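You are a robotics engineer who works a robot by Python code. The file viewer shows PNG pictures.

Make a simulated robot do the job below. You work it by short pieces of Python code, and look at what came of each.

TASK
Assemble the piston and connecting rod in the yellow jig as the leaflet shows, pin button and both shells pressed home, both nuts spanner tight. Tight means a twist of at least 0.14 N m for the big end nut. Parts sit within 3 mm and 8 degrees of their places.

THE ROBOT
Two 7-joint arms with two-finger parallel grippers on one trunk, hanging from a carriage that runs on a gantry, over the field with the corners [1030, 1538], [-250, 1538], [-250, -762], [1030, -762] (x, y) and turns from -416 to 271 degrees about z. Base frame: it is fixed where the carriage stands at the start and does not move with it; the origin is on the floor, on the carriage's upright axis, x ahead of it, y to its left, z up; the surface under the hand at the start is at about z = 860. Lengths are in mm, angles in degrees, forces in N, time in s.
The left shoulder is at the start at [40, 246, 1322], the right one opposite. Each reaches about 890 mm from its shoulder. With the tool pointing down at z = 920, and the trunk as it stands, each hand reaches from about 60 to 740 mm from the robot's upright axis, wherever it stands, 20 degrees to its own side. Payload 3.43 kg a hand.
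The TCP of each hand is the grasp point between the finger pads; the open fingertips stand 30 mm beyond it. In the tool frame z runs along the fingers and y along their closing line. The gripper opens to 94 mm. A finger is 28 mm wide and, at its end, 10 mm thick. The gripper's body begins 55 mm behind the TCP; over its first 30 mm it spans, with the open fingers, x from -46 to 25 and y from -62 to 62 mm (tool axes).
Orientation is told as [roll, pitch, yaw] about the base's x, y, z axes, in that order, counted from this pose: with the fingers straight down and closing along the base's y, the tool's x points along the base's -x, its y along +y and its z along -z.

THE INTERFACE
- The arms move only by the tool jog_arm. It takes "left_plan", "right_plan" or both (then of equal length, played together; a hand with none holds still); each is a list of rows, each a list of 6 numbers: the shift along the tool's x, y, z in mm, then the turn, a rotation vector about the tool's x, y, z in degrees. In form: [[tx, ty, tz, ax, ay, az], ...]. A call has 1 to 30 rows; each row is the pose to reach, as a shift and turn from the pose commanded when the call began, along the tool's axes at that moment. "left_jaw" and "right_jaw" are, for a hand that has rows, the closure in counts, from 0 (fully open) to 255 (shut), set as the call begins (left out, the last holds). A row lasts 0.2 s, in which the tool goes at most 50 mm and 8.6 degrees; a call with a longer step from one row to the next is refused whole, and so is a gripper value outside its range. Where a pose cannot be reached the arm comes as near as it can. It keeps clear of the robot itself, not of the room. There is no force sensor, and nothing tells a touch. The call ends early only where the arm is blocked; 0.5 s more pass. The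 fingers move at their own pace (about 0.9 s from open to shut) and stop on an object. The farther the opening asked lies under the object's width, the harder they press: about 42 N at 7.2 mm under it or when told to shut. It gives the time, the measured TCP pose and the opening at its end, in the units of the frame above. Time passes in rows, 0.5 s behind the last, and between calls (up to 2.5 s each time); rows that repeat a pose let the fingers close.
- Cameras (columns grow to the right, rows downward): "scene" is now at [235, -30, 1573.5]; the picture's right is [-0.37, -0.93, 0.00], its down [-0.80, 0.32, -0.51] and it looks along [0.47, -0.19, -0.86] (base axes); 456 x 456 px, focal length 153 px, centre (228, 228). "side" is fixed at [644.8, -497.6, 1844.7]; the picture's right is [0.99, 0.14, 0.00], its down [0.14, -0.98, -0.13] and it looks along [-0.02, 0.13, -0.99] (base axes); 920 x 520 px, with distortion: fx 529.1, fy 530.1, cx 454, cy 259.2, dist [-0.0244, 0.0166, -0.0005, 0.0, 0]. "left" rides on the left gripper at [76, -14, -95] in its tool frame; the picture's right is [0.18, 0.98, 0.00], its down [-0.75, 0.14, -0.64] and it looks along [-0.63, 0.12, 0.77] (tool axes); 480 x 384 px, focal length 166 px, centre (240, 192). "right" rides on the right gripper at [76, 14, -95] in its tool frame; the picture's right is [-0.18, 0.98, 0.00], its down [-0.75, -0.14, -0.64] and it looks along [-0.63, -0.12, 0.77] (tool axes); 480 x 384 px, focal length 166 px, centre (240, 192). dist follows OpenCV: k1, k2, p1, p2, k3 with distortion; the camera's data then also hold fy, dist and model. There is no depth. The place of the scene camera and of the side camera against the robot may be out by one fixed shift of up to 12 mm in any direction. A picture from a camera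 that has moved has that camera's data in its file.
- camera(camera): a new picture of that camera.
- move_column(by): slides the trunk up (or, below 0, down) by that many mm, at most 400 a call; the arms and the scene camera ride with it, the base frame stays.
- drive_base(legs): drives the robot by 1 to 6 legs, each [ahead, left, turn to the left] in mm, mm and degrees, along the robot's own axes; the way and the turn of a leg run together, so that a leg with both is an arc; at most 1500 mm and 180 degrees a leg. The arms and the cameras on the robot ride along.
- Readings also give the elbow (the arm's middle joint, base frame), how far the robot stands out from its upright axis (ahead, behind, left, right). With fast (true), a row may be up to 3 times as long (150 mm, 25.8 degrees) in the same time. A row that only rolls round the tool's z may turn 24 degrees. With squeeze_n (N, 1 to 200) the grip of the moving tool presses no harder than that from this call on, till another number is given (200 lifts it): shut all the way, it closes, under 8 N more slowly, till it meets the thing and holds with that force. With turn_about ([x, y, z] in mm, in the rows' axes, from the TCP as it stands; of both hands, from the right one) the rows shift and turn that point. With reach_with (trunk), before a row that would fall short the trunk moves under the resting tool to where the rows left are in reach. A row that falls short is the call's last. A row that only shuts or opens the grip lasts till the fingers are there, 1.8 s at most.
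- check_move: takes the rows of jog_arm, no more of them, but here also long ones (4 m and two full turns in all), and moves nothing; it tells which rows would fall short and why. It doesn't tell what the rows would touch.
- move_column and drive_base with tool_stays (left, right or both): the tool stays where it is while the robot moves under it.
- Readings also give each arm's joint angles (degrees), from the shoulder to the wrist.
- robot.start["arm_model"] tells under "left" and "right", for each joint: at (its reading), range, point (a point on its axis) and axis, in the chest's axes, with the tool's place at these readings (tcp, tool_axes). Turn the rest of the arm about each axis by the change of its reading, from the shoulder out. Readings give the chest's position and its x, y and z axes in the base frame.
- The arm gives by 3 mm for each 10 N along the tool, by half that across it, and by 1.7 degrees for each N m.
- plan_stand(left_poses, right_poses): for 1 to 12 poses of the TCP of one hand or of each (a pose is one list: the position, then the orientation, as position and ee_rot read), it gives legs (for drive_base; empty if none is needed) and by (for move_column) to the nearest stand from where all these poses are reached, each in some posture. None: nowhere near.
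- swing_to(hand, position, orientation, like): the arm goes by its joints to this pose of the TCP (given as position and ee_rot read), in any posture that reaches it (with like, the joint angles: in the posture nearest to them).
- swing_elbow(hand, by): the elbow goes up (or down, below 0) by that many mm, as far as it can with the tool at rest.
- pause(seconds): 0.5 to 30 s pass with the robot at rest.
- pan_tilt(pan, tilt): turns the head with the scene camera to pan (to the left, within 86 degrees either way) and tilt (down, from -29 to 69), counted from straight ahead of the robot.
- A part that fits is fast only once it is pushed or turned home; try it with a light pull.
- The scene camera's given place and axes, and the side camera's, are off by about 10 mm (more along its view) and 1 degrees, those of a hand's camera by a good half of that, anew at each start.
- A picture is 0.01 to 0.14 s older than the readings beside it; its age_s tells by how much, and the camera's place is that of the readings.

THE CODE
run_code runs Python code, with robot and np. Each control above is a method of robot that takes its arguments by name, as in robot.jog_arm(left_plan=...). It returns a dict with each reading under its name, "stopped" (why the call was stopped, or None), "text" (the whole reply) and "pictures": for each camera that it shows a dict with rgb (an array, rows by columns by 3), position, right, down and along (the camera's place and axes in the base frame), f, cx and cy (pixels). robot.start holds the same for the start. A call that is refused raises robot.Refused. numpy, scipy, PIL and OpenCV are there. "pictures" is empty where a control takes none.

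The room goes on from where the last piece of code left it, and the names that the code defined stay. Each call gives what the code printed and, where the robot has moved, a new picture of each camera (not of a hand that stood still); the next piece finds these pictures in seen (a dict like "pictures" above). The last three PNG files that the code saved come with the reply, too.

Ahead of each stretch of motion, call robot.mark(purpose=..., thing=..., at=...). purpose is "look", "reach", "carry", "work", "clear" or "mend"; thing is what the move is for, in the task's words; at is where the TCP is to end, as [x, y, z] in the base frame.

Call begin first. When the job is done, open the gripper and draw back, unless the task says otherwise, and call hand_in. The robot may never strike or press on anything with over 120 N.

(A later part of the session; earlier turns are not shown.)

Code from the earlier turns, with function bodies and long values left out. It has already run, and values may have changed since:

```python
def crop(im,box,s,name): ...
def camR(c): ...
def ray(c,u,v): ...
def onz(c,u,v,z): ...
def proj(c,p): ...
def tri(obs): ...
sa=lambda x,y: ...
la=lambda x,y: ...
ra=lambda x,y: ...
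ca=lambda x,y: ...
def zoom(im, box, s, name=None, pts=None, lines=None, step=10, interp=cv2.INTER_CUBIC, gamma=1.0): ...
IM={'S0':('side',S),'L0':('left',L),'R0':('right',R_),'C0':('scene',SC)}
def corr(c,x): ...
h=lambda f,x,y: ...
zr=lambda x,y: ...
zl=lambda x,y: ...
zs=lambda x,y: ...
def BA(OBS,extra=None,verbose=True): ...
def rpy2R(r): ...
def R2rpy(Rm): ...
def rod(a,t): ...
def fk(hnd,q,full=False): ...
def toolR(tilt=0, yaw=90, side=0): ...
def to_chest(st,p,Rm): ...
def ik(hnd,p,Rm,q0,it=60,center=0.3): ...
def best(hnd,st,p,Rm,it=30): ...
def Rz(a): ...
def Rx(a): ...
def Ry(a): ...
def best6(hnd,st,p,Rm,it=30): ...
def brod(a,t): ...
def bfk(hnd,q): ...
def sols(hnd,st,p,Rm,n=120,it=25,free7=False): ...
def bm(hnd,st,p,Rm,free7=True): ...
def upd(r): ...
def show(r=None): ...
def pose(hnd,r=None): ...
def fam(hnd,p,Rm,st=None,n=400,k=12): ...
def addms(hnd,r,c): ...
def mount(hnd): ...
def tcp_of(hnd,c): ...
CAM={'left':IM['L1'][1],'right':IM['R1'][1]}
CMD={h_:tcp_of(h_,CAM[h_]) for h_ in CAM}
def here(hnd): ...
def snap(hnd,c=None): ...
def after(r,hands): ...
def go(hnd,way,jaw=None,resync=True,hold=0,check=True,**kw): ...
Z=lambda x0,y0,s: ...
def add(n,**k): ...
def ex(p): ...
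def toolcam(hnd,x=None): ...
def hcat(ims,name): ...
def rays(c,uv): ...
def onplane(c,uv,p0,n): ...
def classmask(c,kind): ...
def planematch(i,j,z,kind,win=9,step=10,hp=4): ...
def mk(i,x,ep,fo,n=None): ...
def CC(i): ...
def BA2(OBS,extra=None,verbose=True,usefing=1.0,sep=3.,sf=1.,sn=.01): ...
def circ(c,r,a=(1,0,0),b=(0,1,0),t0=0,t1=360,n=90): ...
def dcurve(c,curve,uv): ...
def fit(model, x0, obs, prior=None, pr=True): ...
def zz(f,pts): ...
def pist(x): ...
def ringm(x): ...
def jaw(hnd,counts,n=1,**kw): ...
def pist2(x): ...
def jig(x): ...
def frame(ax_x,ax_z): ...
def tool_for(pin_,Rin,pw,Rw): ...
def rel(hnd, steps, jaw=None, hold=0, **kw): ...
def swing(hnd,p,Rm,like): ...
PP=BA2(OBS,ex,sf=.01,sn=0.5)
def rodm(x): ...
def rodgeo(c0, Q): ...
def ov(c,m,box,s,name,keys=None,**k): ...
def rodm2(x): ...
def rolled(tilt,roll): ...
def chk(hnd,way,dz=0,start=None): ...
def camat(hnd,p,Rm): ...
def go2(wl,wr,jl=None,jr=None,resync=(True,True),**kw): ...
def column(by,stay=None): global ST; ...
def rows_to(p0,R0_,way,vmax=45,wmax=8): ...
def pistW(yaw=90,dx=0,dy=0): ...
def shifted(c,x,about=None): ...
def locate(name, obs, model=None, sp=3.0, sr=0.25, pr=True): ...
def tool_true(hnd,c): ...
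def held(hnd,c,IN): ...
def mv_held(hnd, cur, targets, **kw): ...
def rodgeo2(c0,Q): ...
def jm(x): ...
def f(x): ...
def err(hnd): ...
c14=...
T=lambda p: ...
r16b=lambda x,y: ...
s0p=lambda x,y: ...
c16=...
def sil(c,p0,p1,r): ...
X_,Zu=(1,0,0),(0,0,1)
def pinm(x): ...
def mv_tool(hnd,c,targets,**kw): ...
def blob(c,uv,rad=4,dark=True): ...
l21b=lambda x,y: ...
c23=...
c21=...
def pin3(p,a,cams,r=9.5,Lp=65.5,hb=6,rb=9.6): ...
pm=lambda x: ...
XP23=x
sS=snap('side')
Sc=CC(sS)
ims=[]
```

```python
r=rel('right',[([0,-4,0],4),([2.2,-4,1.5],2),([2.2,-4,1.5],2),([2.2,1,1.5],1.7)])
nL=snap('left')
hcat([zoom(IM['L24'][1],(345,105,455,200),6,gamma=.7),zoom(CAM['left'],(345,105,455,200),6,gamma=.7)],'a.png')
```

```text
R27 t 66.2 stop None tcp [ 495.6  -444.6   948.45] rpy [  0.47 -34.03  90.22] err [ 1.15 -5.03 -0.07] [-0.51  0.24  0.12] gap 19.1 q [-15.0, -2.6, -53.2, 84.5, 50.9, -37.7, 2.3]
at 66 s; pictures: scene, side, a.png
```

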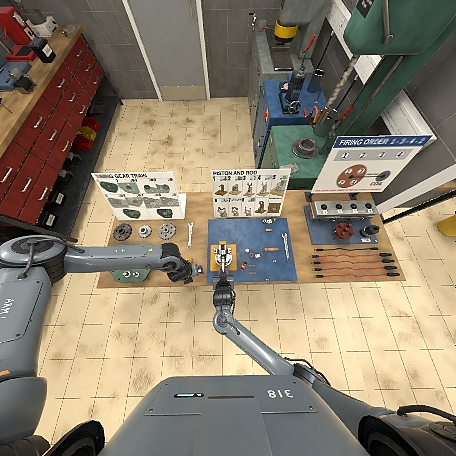

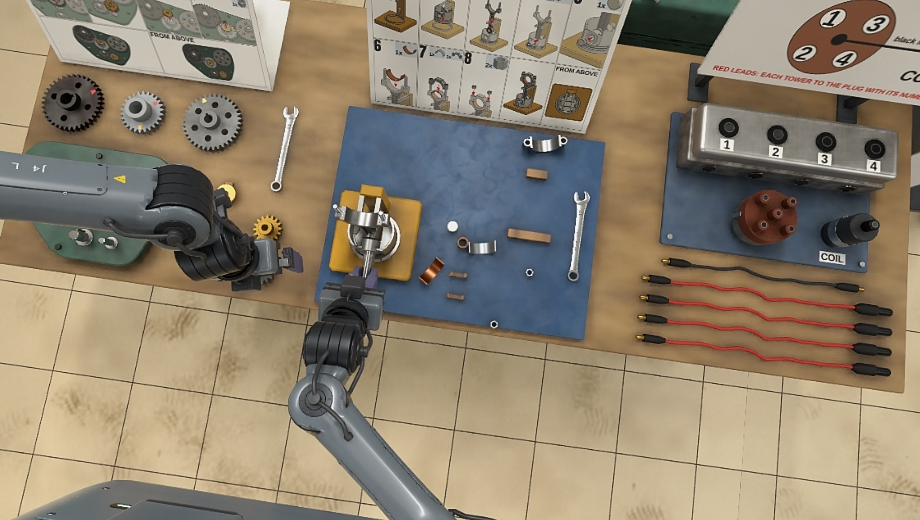

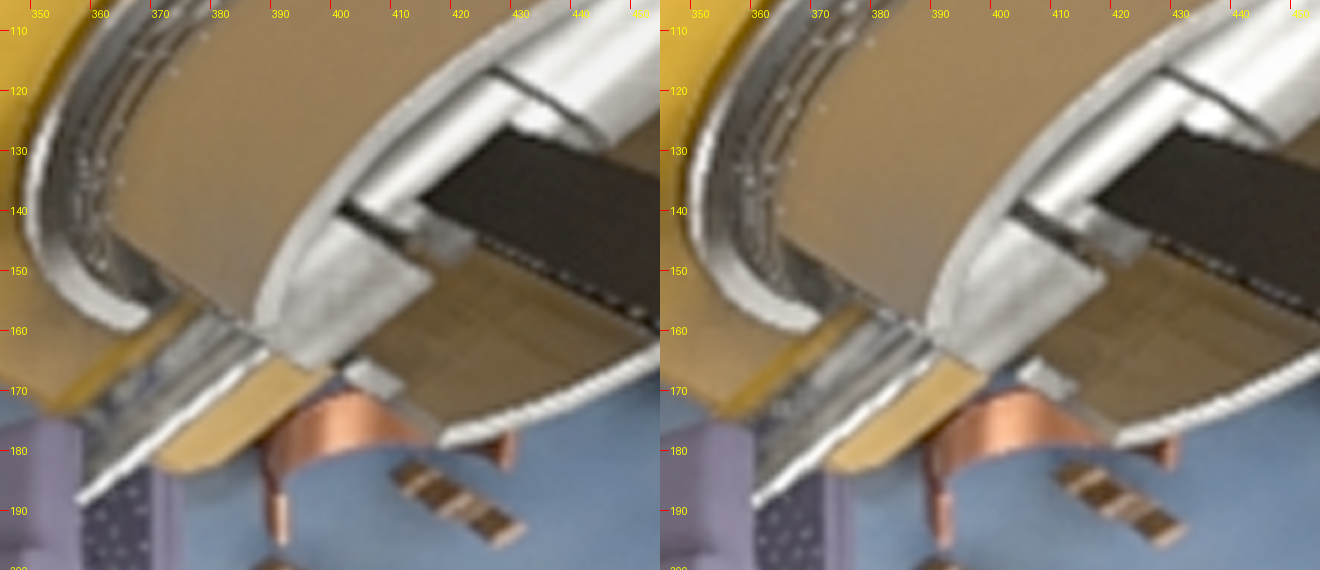

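```python
pt,Rt=tool_true('right',c23); PIN_IN=Rt.T@(XP23[:3]-pt); print(PIN_IN)
def twist_way(hnd,pin_tool,axis,steps):
    p,Rm=CMD[hnd]; o=p+Rm@pin_tool; way=[]
    for d,ang,v,w in steps:
        Q=rod(np.array(axis,float),np.radians(ang)); way.append((o+np.array(d,float)+Q@(p-o),Q@Rm,v,w))
    return way
d=np.array([-2.2,-2.5,-1.7])
way=twist_way('right',PIN_IN,[0,1,0],[(d,0,4,4),(d,8,20,4),(d,-8,20,4),(d+[0,1,0],8,20,4),(d+[0,2,0],0,20,4)])
r=go('right',way,resync=False)
nL=snap('left')
hcat([zoom(IM['L25'][1],(345,105,455,200),6,gamma=.7),zoom(CAM['left'],(345,105,455,200),6,gamma=.7)],'a.png')
```

```text
[ 6.04  0.86 24.44]
R28 t 69.3 stop None tcp [ 493.44 -438.94  947.21] rpy [  0.54 -34.72  89.91] err [1.19 1.14 0.39] [ 0.18  0.29 -0.16] gap 19.1 q [-14.2, -2.6, -53.7, 83.5, 50.9, -37.2, 3.5]
at 69 s; pictures: scene, right, side, a.png
```

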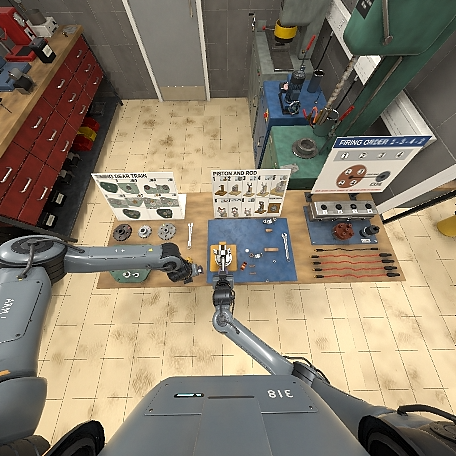

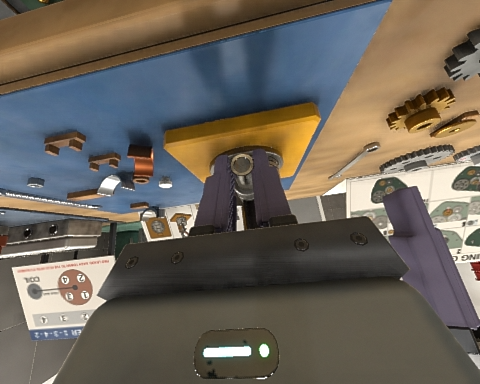

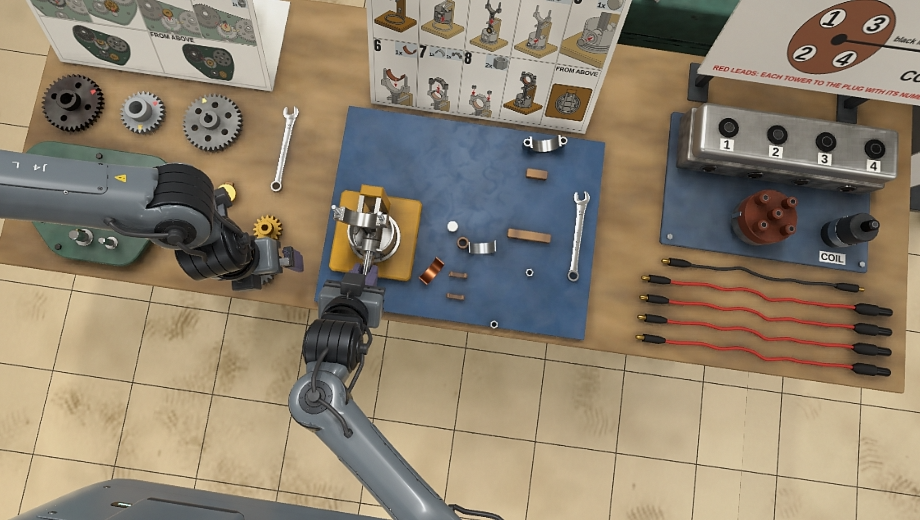

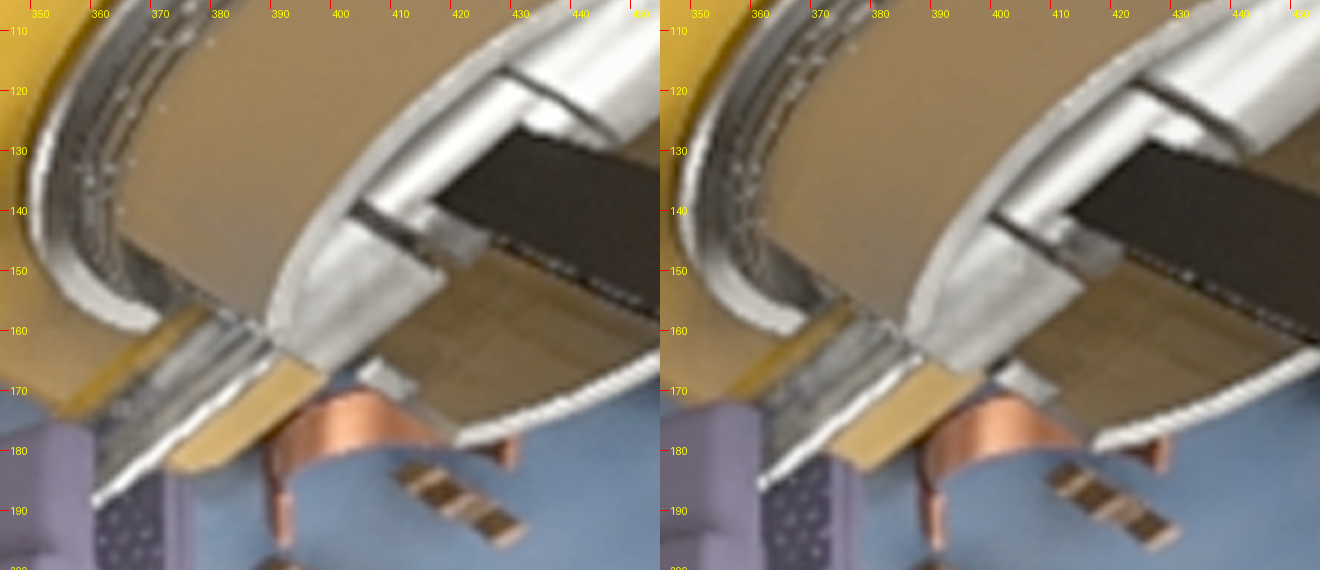

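```python
r=rel('right',[([0,10,0],5),([0,18.5,0],3)])
nL=snap('left')
hcat([zoom(IM['L26'][1],(345,105,455,200),6,gamma=.7),zoom(CAM['left'],(345,105,455,200),6,gamma=.7)],'a.png')
```

```text
R29 t 70.6 stop None tcp [ 494.04 -423.07  948.1 ] rpy [  0.45 -34.47  90.  ] err [ 1.79 -1.49  1.29] [-0.07  0.22 -0.12] gap 19.1 q [-12.5, -3.3, -52.3, 82.5, 49.4, -38.3, 3.6]
at 71 s; pictures: scene, right, side, a.png
```

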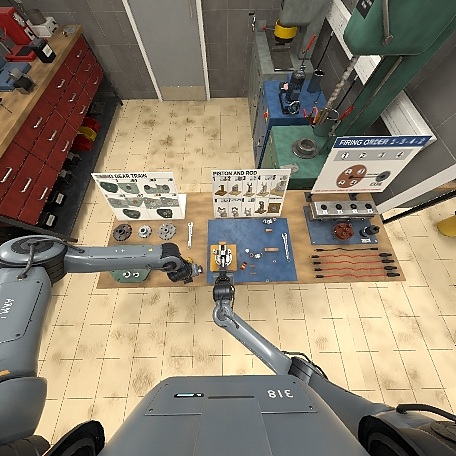

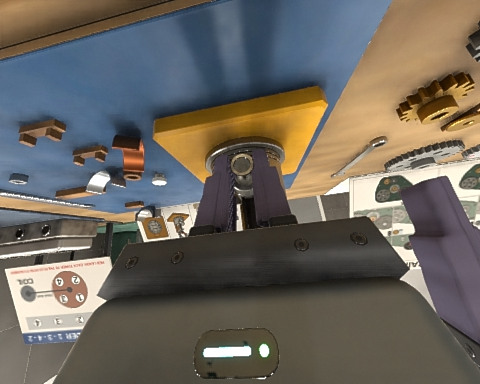

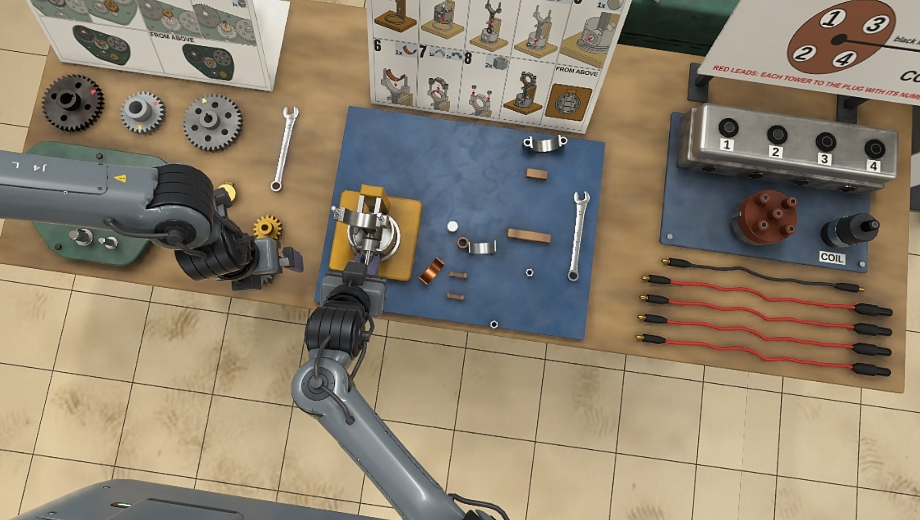

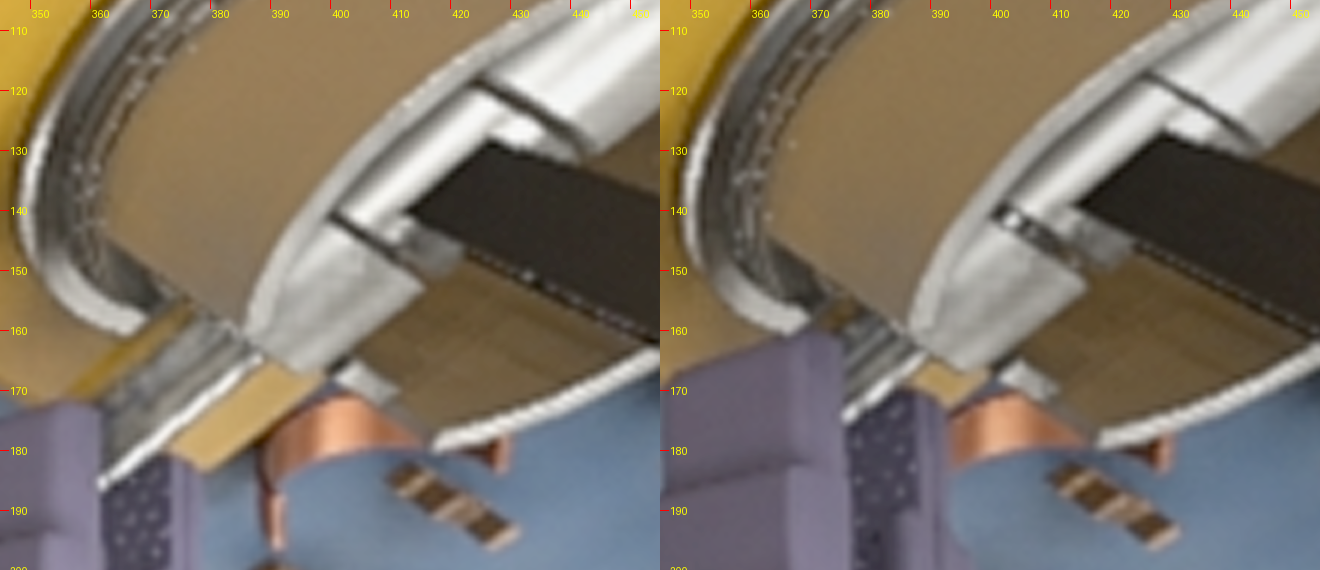

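```python
d=np.array([0,0,-0.3])
way=twist_way('right',PIN_IN,[0,1,0],[(d,7,20,3.5),(d,-7,20,3.5),(d+[0,1,0],0,20,3.5)])
r=go('right',way,resync=False)
nL=snap('left')
hcat([zoom(IM['L27'][1],(345,105,455,200),6,gamma=.7),zoom(CAM['left'],(345,105,455,200),6,gamma=.7)],'a.png')
```

```text
R30 t 72.7 stop None tcp [ 494.28 -421.72  946.93] rpy [  0.07 -34.77  89.88] err [ 2.03 -1.15  0.41] [ 0.23 -0.09 -0.45] gap 19.1 q [-11.9, -3.4, -53.0, 81.8, 50.2, -38.4, 4.0]
at 73 s; pictures: scene, side, a.png
```

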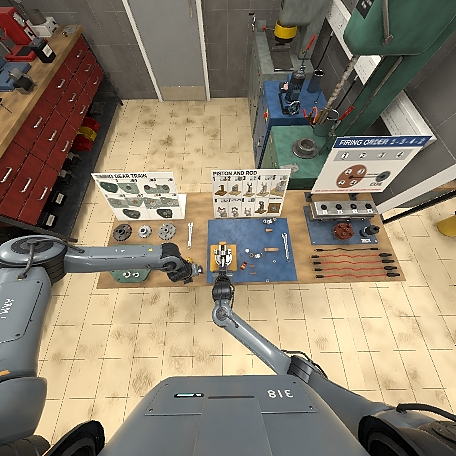

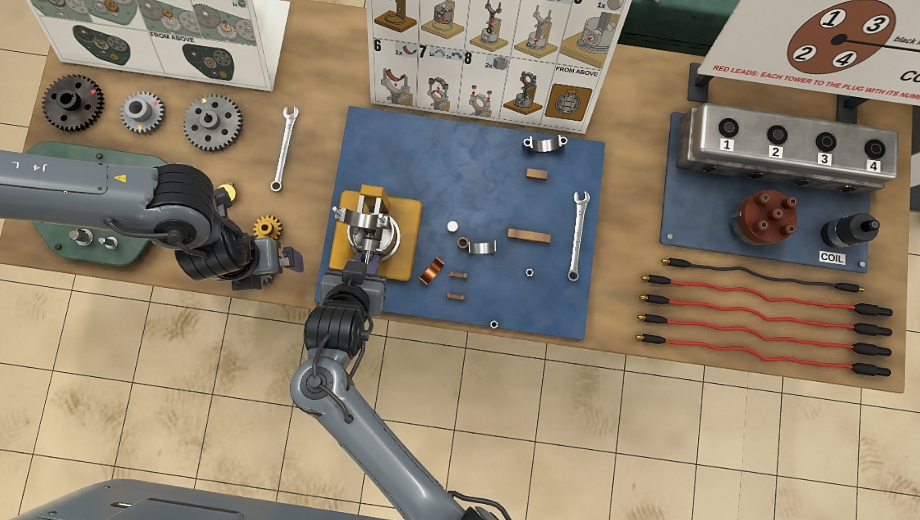

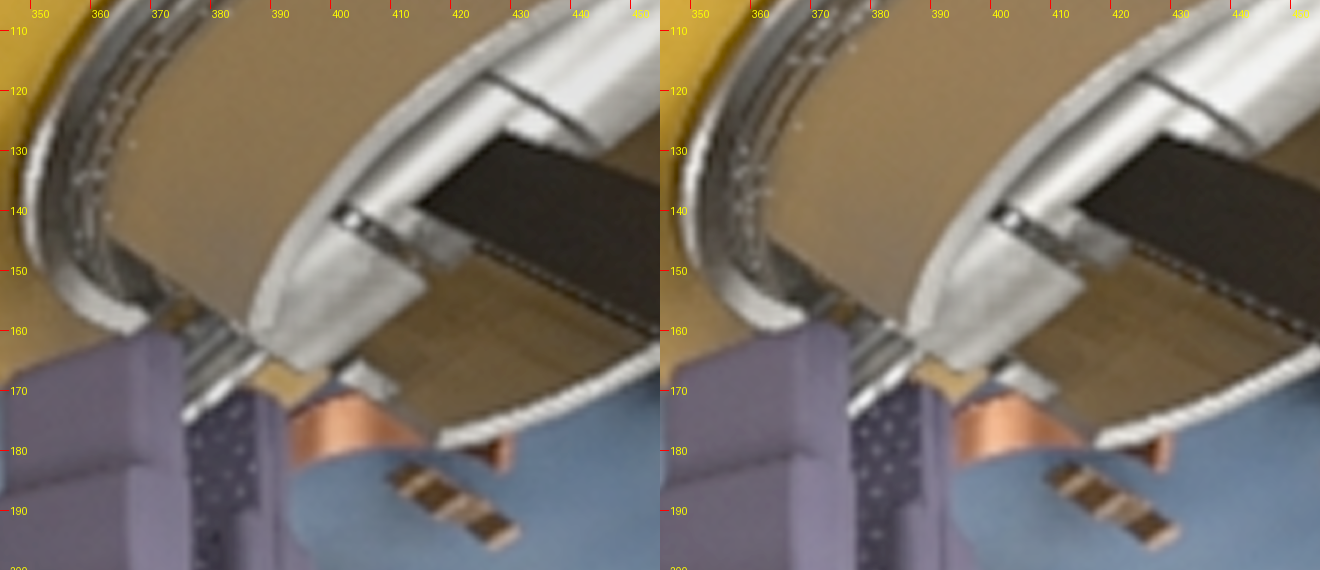

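```python
r=rel('right',[([0,2.5,0],2.5)])
r=rel('right',[([0,0,0],5),([0,0,0],5),([0,0,0],5),([0,-25,-2.5],12)],jaw=178)
nL=snap('left')
hcat([zoom(CAM['right'],(205,135,290,226),8,gamma=.7),zoom(CAM['left'],(335,105,455,200),7,gamma=.7)],'a.png')
```

```text
R31 t 73.3 stop None tcp [ 494.58 -419.8   946.57] rpy [  0.23 -34.65  89.8 ] err [ 2.33 -1.72  0.06] [ 0.11  0.04 -0.43] gap 19.1 q [-11.8, -3.3, -52.8, 81.8, 49.8, -38.5, 4.1]
R32 t 75.1 stop None tcp [ 493.62 -442.88  944.94] rpy [  0.15 -34.68  89.86] err [1.37 0.2  0.92] [ 0.14 -0.02 -0.42] gap 28.6 q [-14.2, -2.7, -54.2, 82.8, 51.4, -36.9, 3.9]
at 75 s; pictures: scene, right, side, a.png
```

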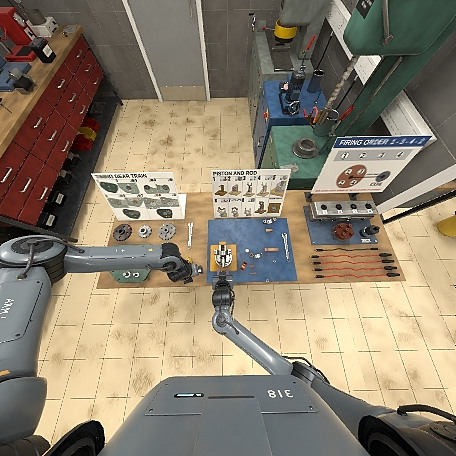

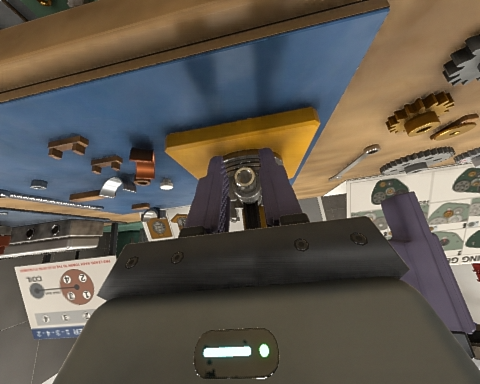

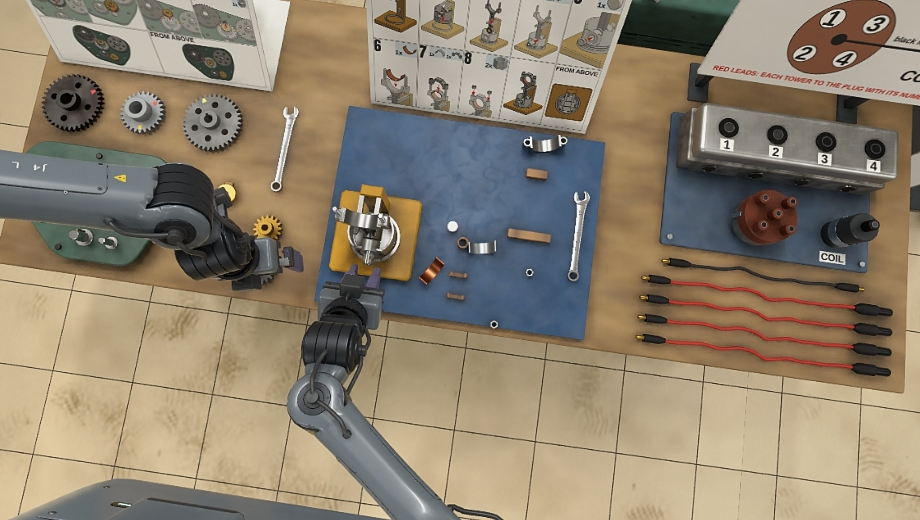

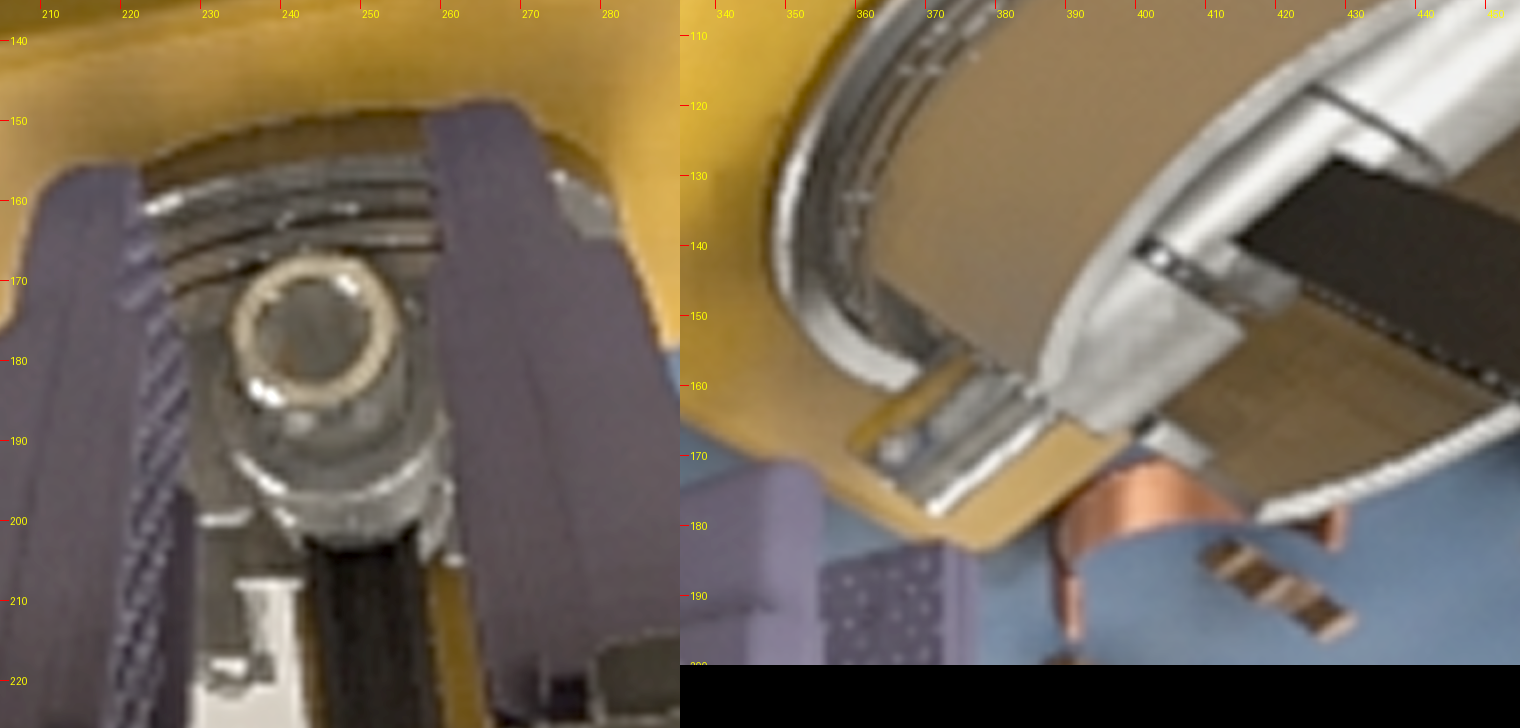

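```python
l29=lambda x,y:(335+(x-680)/7,105+y/7); cLx=dict(c21,rgb=CAM['left']['rgb'])
x=fit(lambda x:dict(rear=circ([496,x[0],922.3],9.4,X_,Zu)),[-411],[(cLx,'rear',zz(l29,[(848,445),(890,485),(935,518)]))]); yrear=x[0]
print('boss face',fit(lambda x:dict(f=circ([496,x[0],922.5],15.2,X_,Zu)),[-391],[(cLx,'f',zz(l29,[(1075,423),(1100,436)]))]))
r=rel('right',[([0,0,0],5),([0,0,0],5),([0,0,0],5),([0,12,0],4)],jaw=255)
nL=snap('left')
hcat([zoom(CAM['right'],(205,135,290,226),6,gamma=.7),zoom(CAM['left'],(335,80,480,200),7,gamma=.7)],'a.png')
```

```text
x [-411.4] sd [0.31] rms [0.47]
x [-390.88] sd [0.41] rms [0.39]
boss face [-390.88]
R33 t 77.2 stop None tcp [ 492.56 -434.23  945.13] rpy [  0.15 -34.66  89.86] err [ 0.31 -3.15  1.11] [ 0.12 -0.02 -0.42] gap 0.1 q [-13.2, -3.1, -53.4, 82.2, 50.6, -37.5, 3.9]
at 77 s; pictures: scene, right, side, a.png
```

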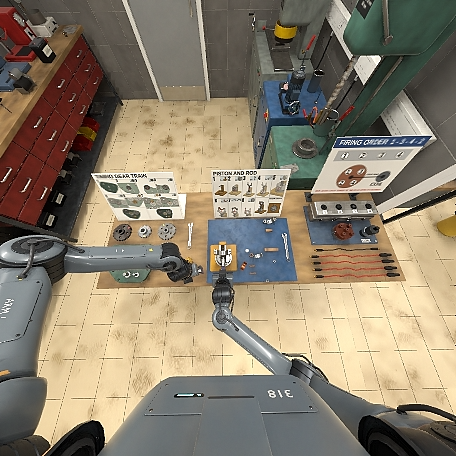

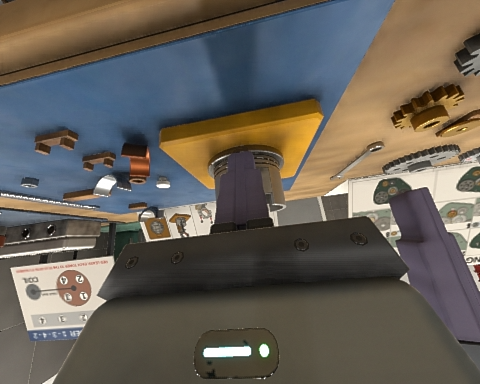

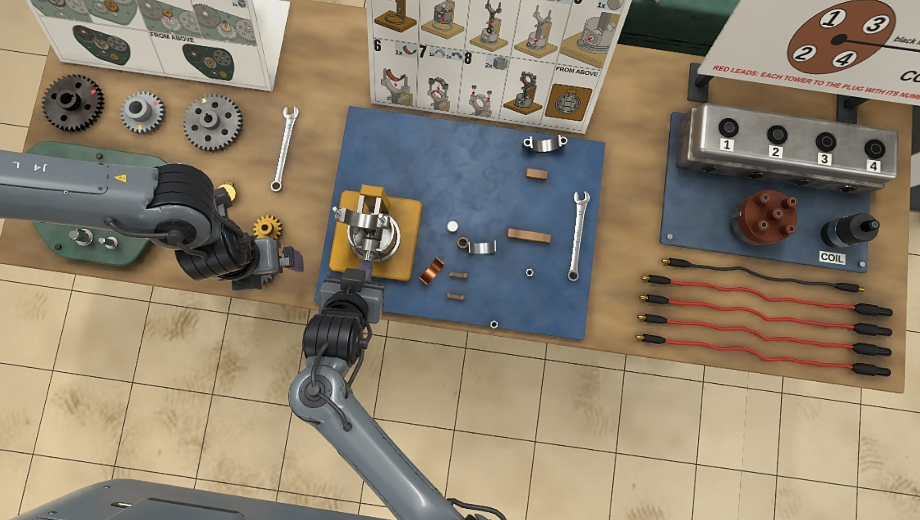

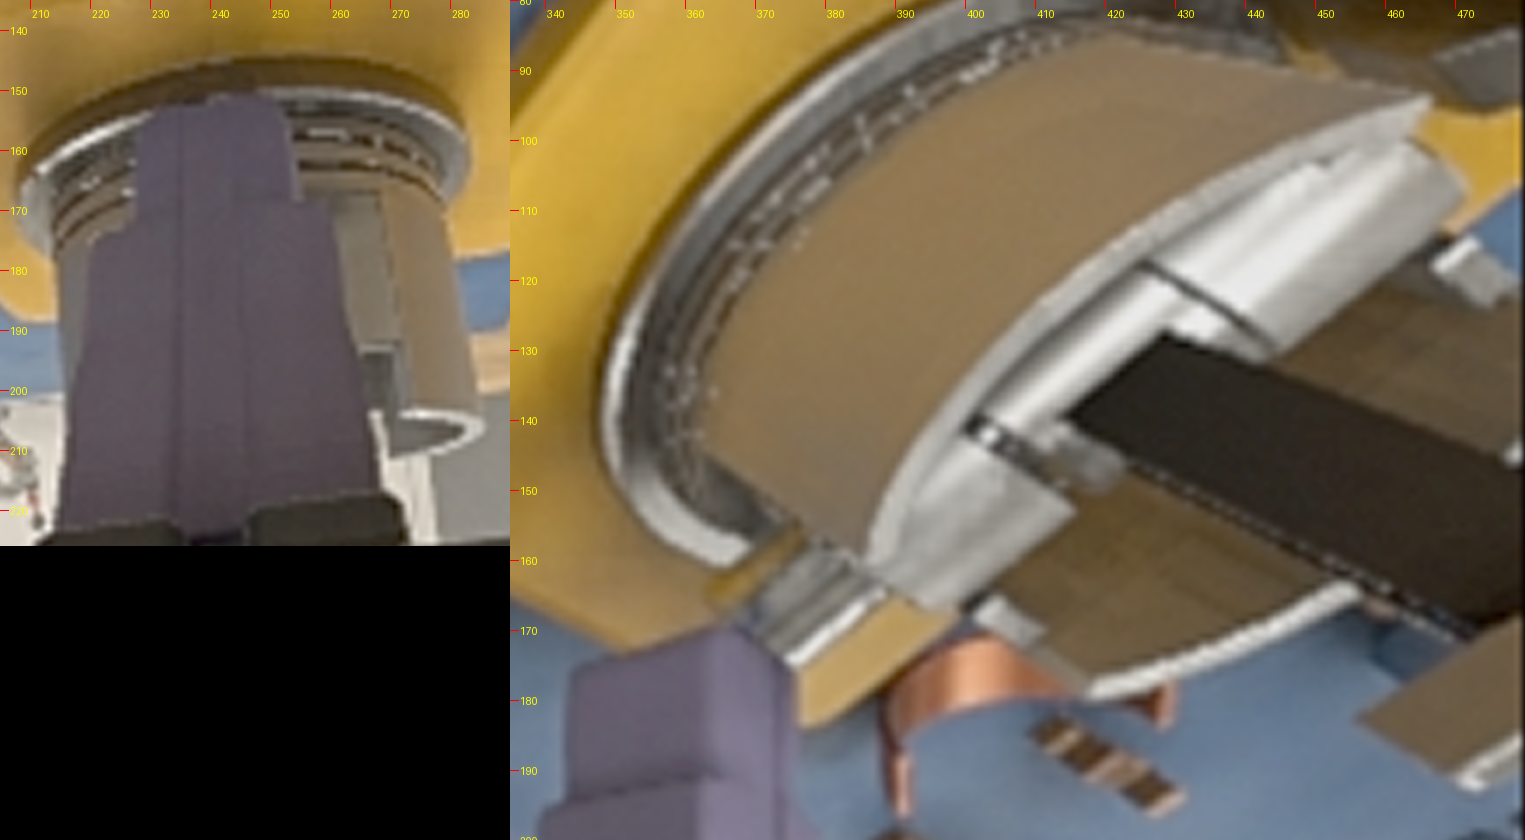

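```python
r=rel('right',[([0.5,9,0],4.5),([0.5,15,0],3)])
nL=snap('left')
zoom(CAM['left'],(335,70,480,200),8,'a.png',gamma=.7)
```

```text
R34 t 78.5 stop None tcp [ 493.3  -415.92  944.25] rpy [  0.1  -34.51  89.89] err [0.55 0.16 0.23] [-0.03 -0.07 -0.42] gap 0.1 q [-11.7, -3.8, -52.1, 81.1, 49.1, -38.3, 4.2]
at 78 s; pictures: scene, right, side, a.png
```

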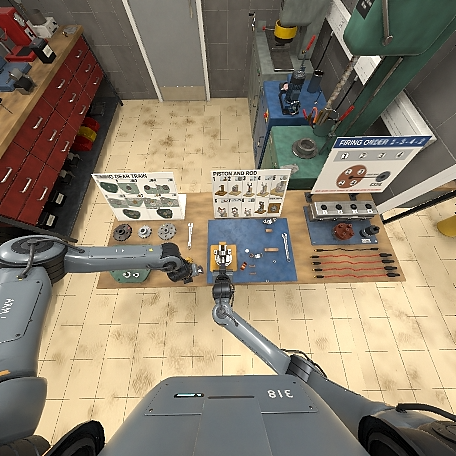

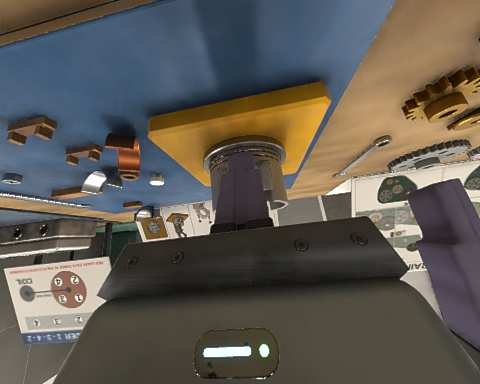

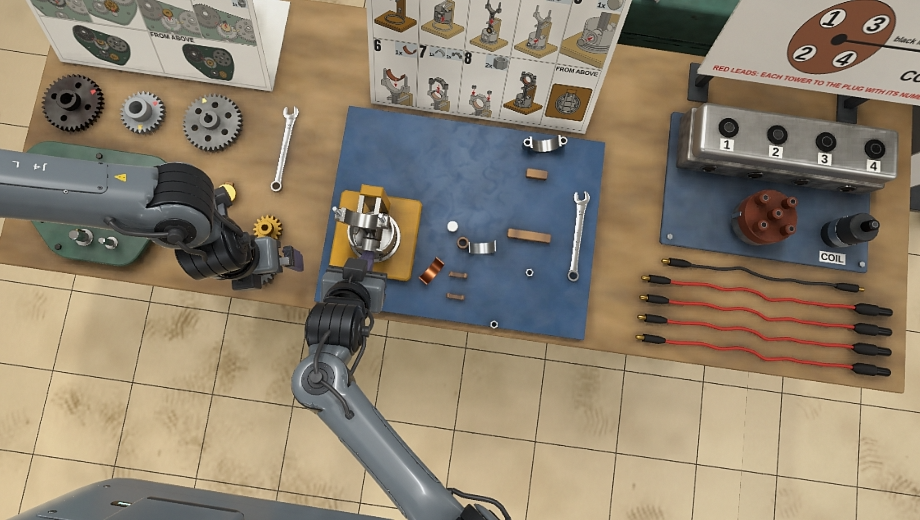

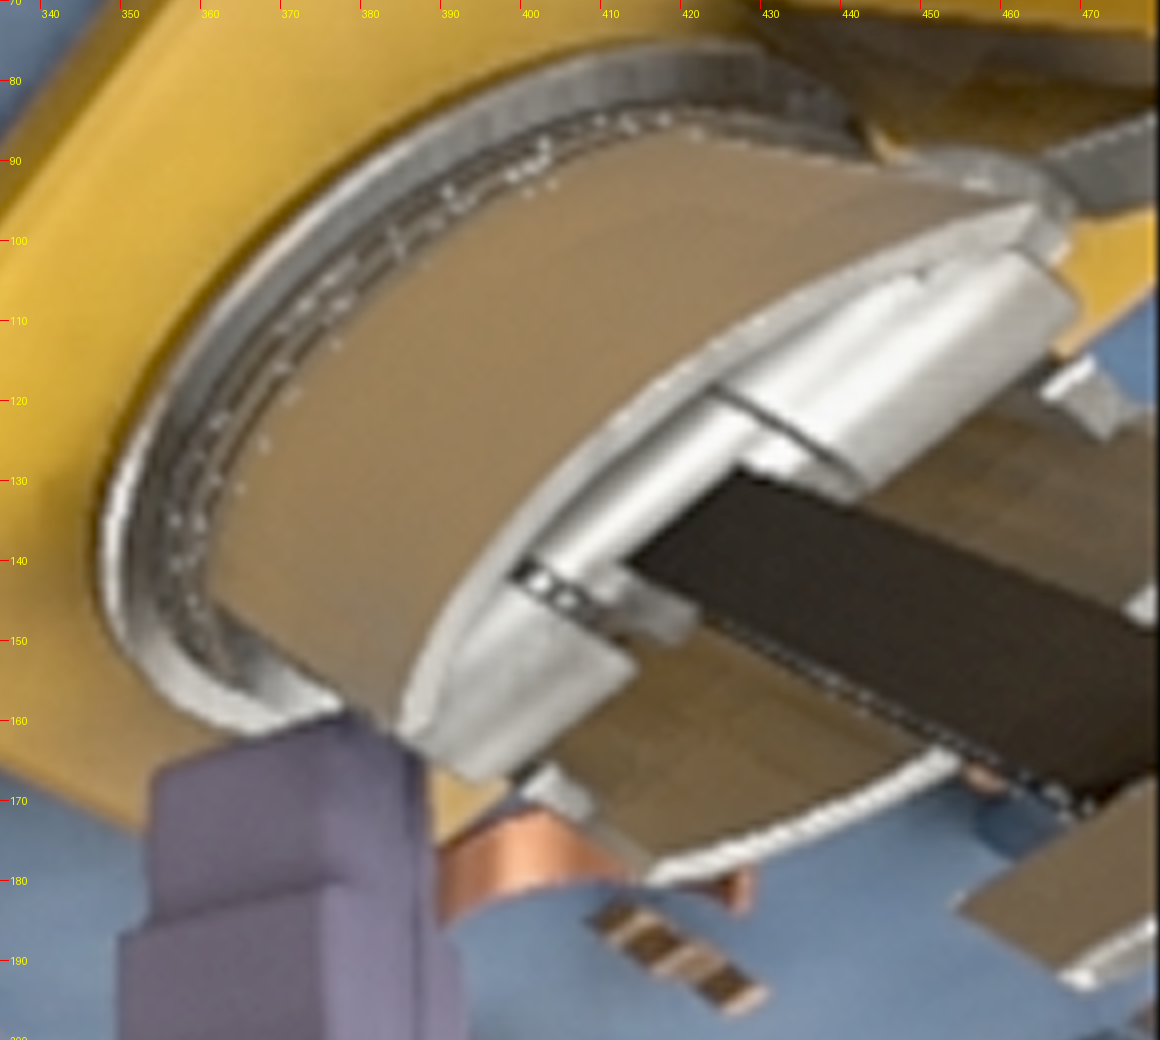

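```python
ims=[]
for n in('R13','R16','R29','R34'):
    c=CC(n); u,v=proj(c,[632.8,-314.9,877])[0]; ims.append(zoom(c,(u-14,v-15,u+14,v+15),13,gamma=.8,step=5)); print(n,u-14,v-15,(np.array([632.8,-314.9,877])-c['position'])@c['along'])
hcat(ims,'a.png')
def butgeo(p,a,rh=9.6,hh=6,rs=6.4,Ls=8):
    # p: centre of the head's outer face, a: toward the stem
    Q=frame([1,0,0],a); b,u,a=Q.T; p=np.array(p,float)
    return dict(top=circ(p,rh,b,u),hb=circ(p+a*hh,rh,b,u),s0=circ(p+a*hh,rs,b,u),s1=circ(p+a*(hh+Ls),rs,b,u))
ims=[]
for n,c in(('R14',c14),('R16',c16),('R23',c23),('L4',CC('L4'))):
    u,v=proj(c,[632.8,-314.9,877])[0]; ims.append(ov(c,butgeo(PP['button'],[0,0,-1]),(u-17,v-17,u+17,v+17),11,None,gamma=.8,step=5))
hcat(ims,'b.png')
```

```text
R13 100.53861433999776 45.19926687377912 201.41658746158697
R16 243.26332134122276 148.12614669736138 295.318575314922
R29 142.68866468001772 162.5456845471304 255.36588496761786
R34 140.03980584499533 163.07447538045756 248.39485877335866
at 78 s; pictures: a.png, b.png
```

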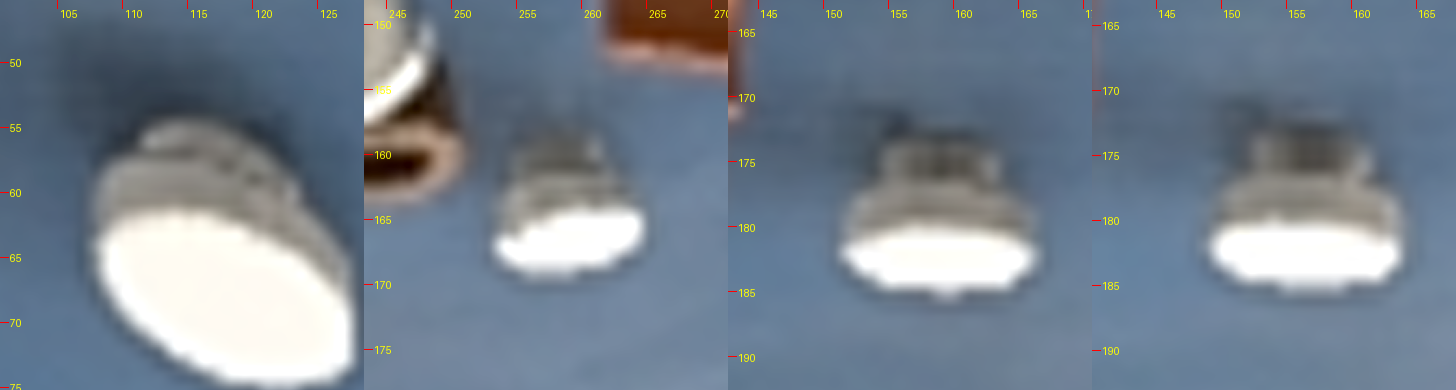

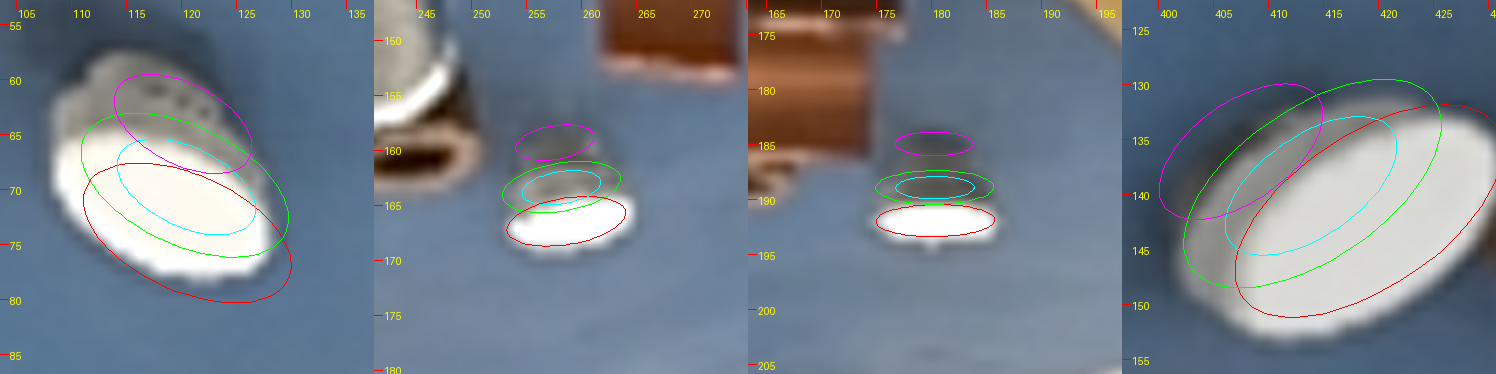

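```python
Rb=toolR(-45,270); KB=np.array([632.8,-314.9,876.0]); GB=KB-30*Rb[:,2]+13.3*Rb[:,0]
pR,RR=here('right')
def rl(tilt,roll): return toolR(tilt,90)@Rz(roll)
robot.mark(purpose='reach',thing='pin button',at=[float(a) for a in GB])
way=[(pR+[0,-20,8],RR,22),([560,-440,985],rl(38,-24)),([630,-405,985],rl(42,-104)),([633,-365,950],rl(45,-168)),(GB-25*Rb[:,2],Rb,18)]
r=go('right',way,jaw=170)
if r: zoom(CAM['right'],(180,100,310,230),9,'a.png',gamma=.8)
```

```text
R35 t 84.3 stop None tcp [ 632.5  -342.99  925.68] rpy [  0.21  45.33 -89.36] err [-0.3   1.4   1.38] [ 0.33 -0.15  0.49] gap 30.8 q [23.6, 27.9, -96.2, 82.1, 39.4, -48.9, -116.6]
at 84 s; pictures: scene, right, side, a.png
```

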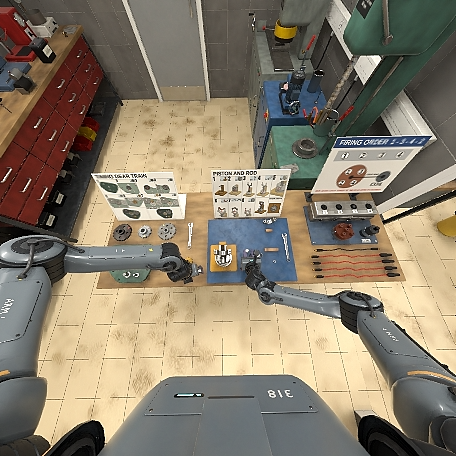

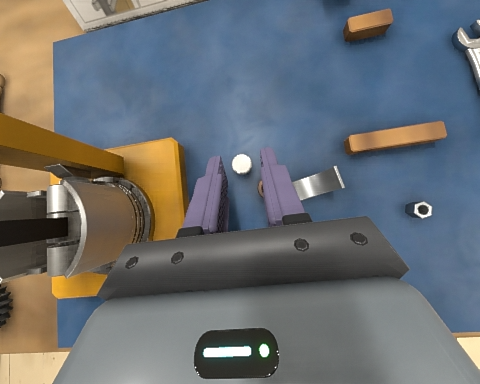

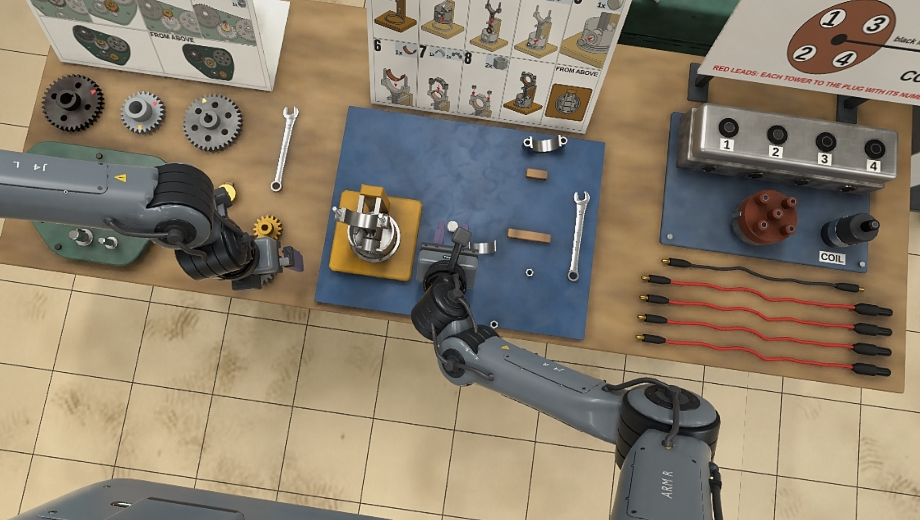

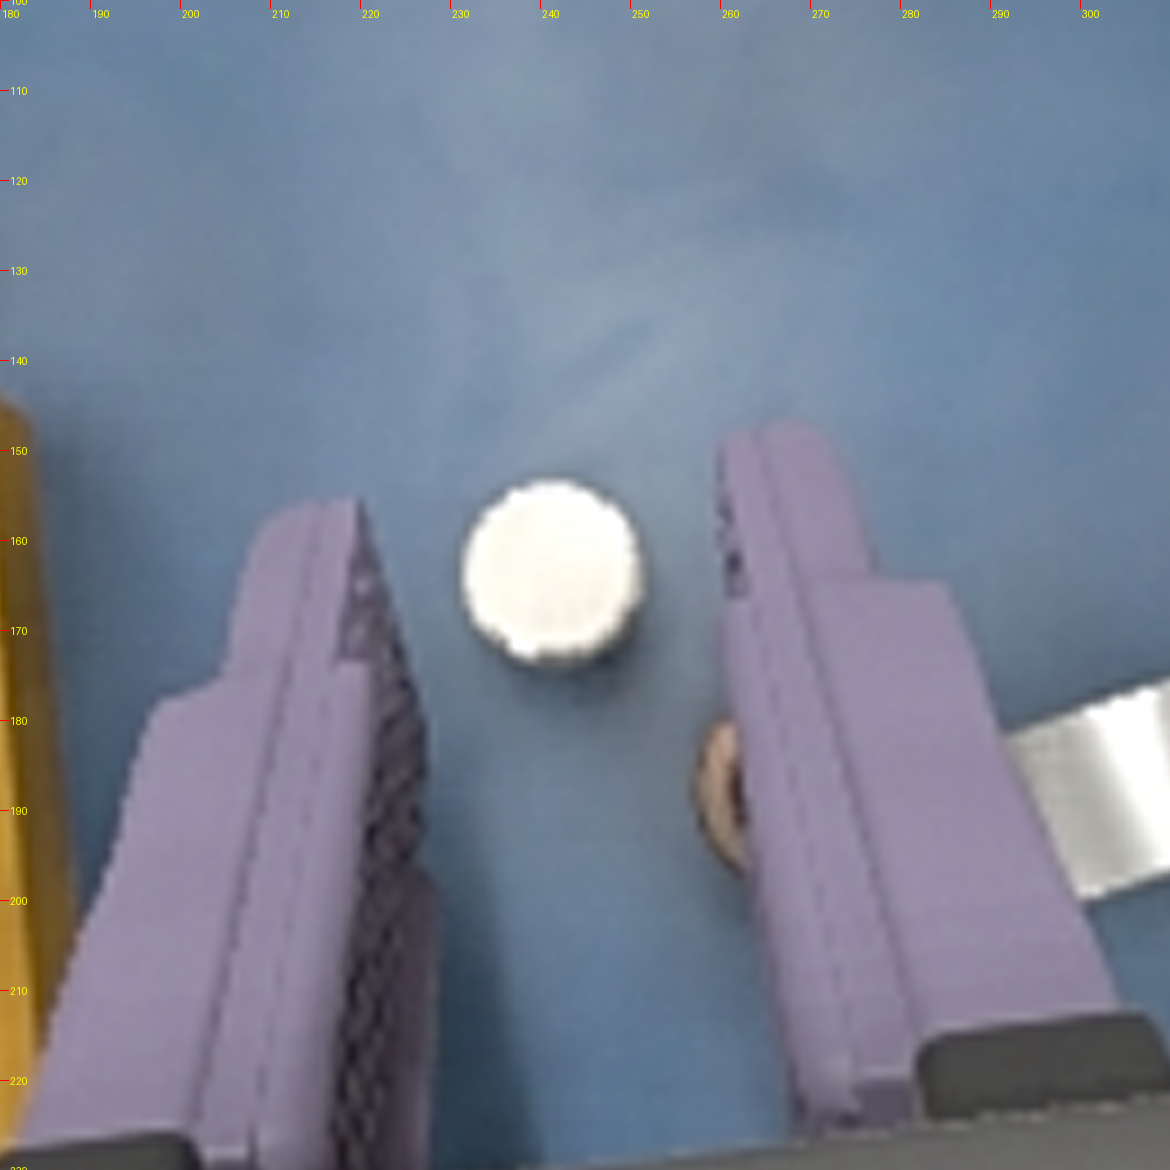

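```python
c=CC('R35')
hcat([zoom(c,(43,32,63,52),18,step=5),zoom(c,(48,336,68,356),18,step=5),zoom(c,(408,196,438,222),14,step=5),zoom(c,(325,160,350,195),10,step=5)],'a.png')
print(proj(toolcam('right'),[[-13.3,-15.2,30],[13.3,-15.2,30],[13.3,15.2,30],[-13.3,15.2,30]]))
print(proj(c,[PP[k] for k in('matBL','matFL','nut2','button')]))
```

```text
[[227.67 181.78]
 [220.32 155.9 ]
 [257.56 149.57]
 [260.83 176.74]]
[[ 53.94  43.18]
 [ 59.12 347.56]
 [423.07 210.63]
 [243.43 165.09]]
at 84 s; pictures: a.png
```

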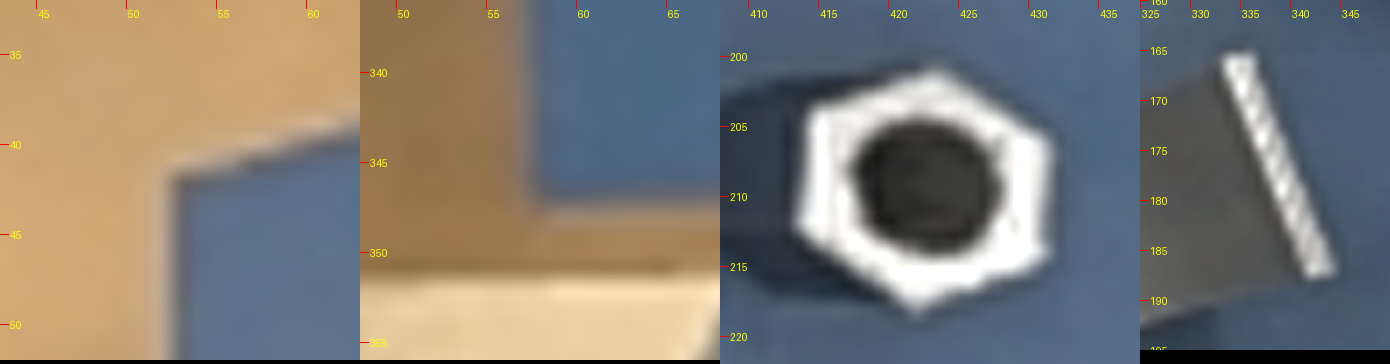

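```python
ims=[];ims2=[]
for n,g in(('R2',94.5),('R3',91.0),('R17',38.2),('R35',30.8)):
    tc=toolcam('right'); a,b_=proj(tc,[[13.3,-g/2,30],[13.3,g/2,30]])
    ua,ub=int(a[0])-14,int(b_[0])-12; va,vb=int(a[1])-8,int(b_[1])-8; print(n,ua,va,ub,vb)
    ims.append(zoom(IM[n][1],(ua,va,ua+30,va+44),12,step=5,gamma=.8)); ims2.append(zoom(IM[n][1],(ub,vb,ub+30,vb+44),12,step=5,gamma=.8))
hcat(ims,'a.png');hcat(ims2,'b.png')
hcat([zoom(IM['R34'][1],(400,170,480,290),7,gamma=.6),zoom(IM['L31'][1],(340,150,410,270),7,gamma=.8)],'c.png')
```

```text
R2 168 154 286 134
R3 170 153 284 134
R17 201 148 250 140
R35 206 147 245 141
at 84 s; pictures: a.png, b.png, c.png
```

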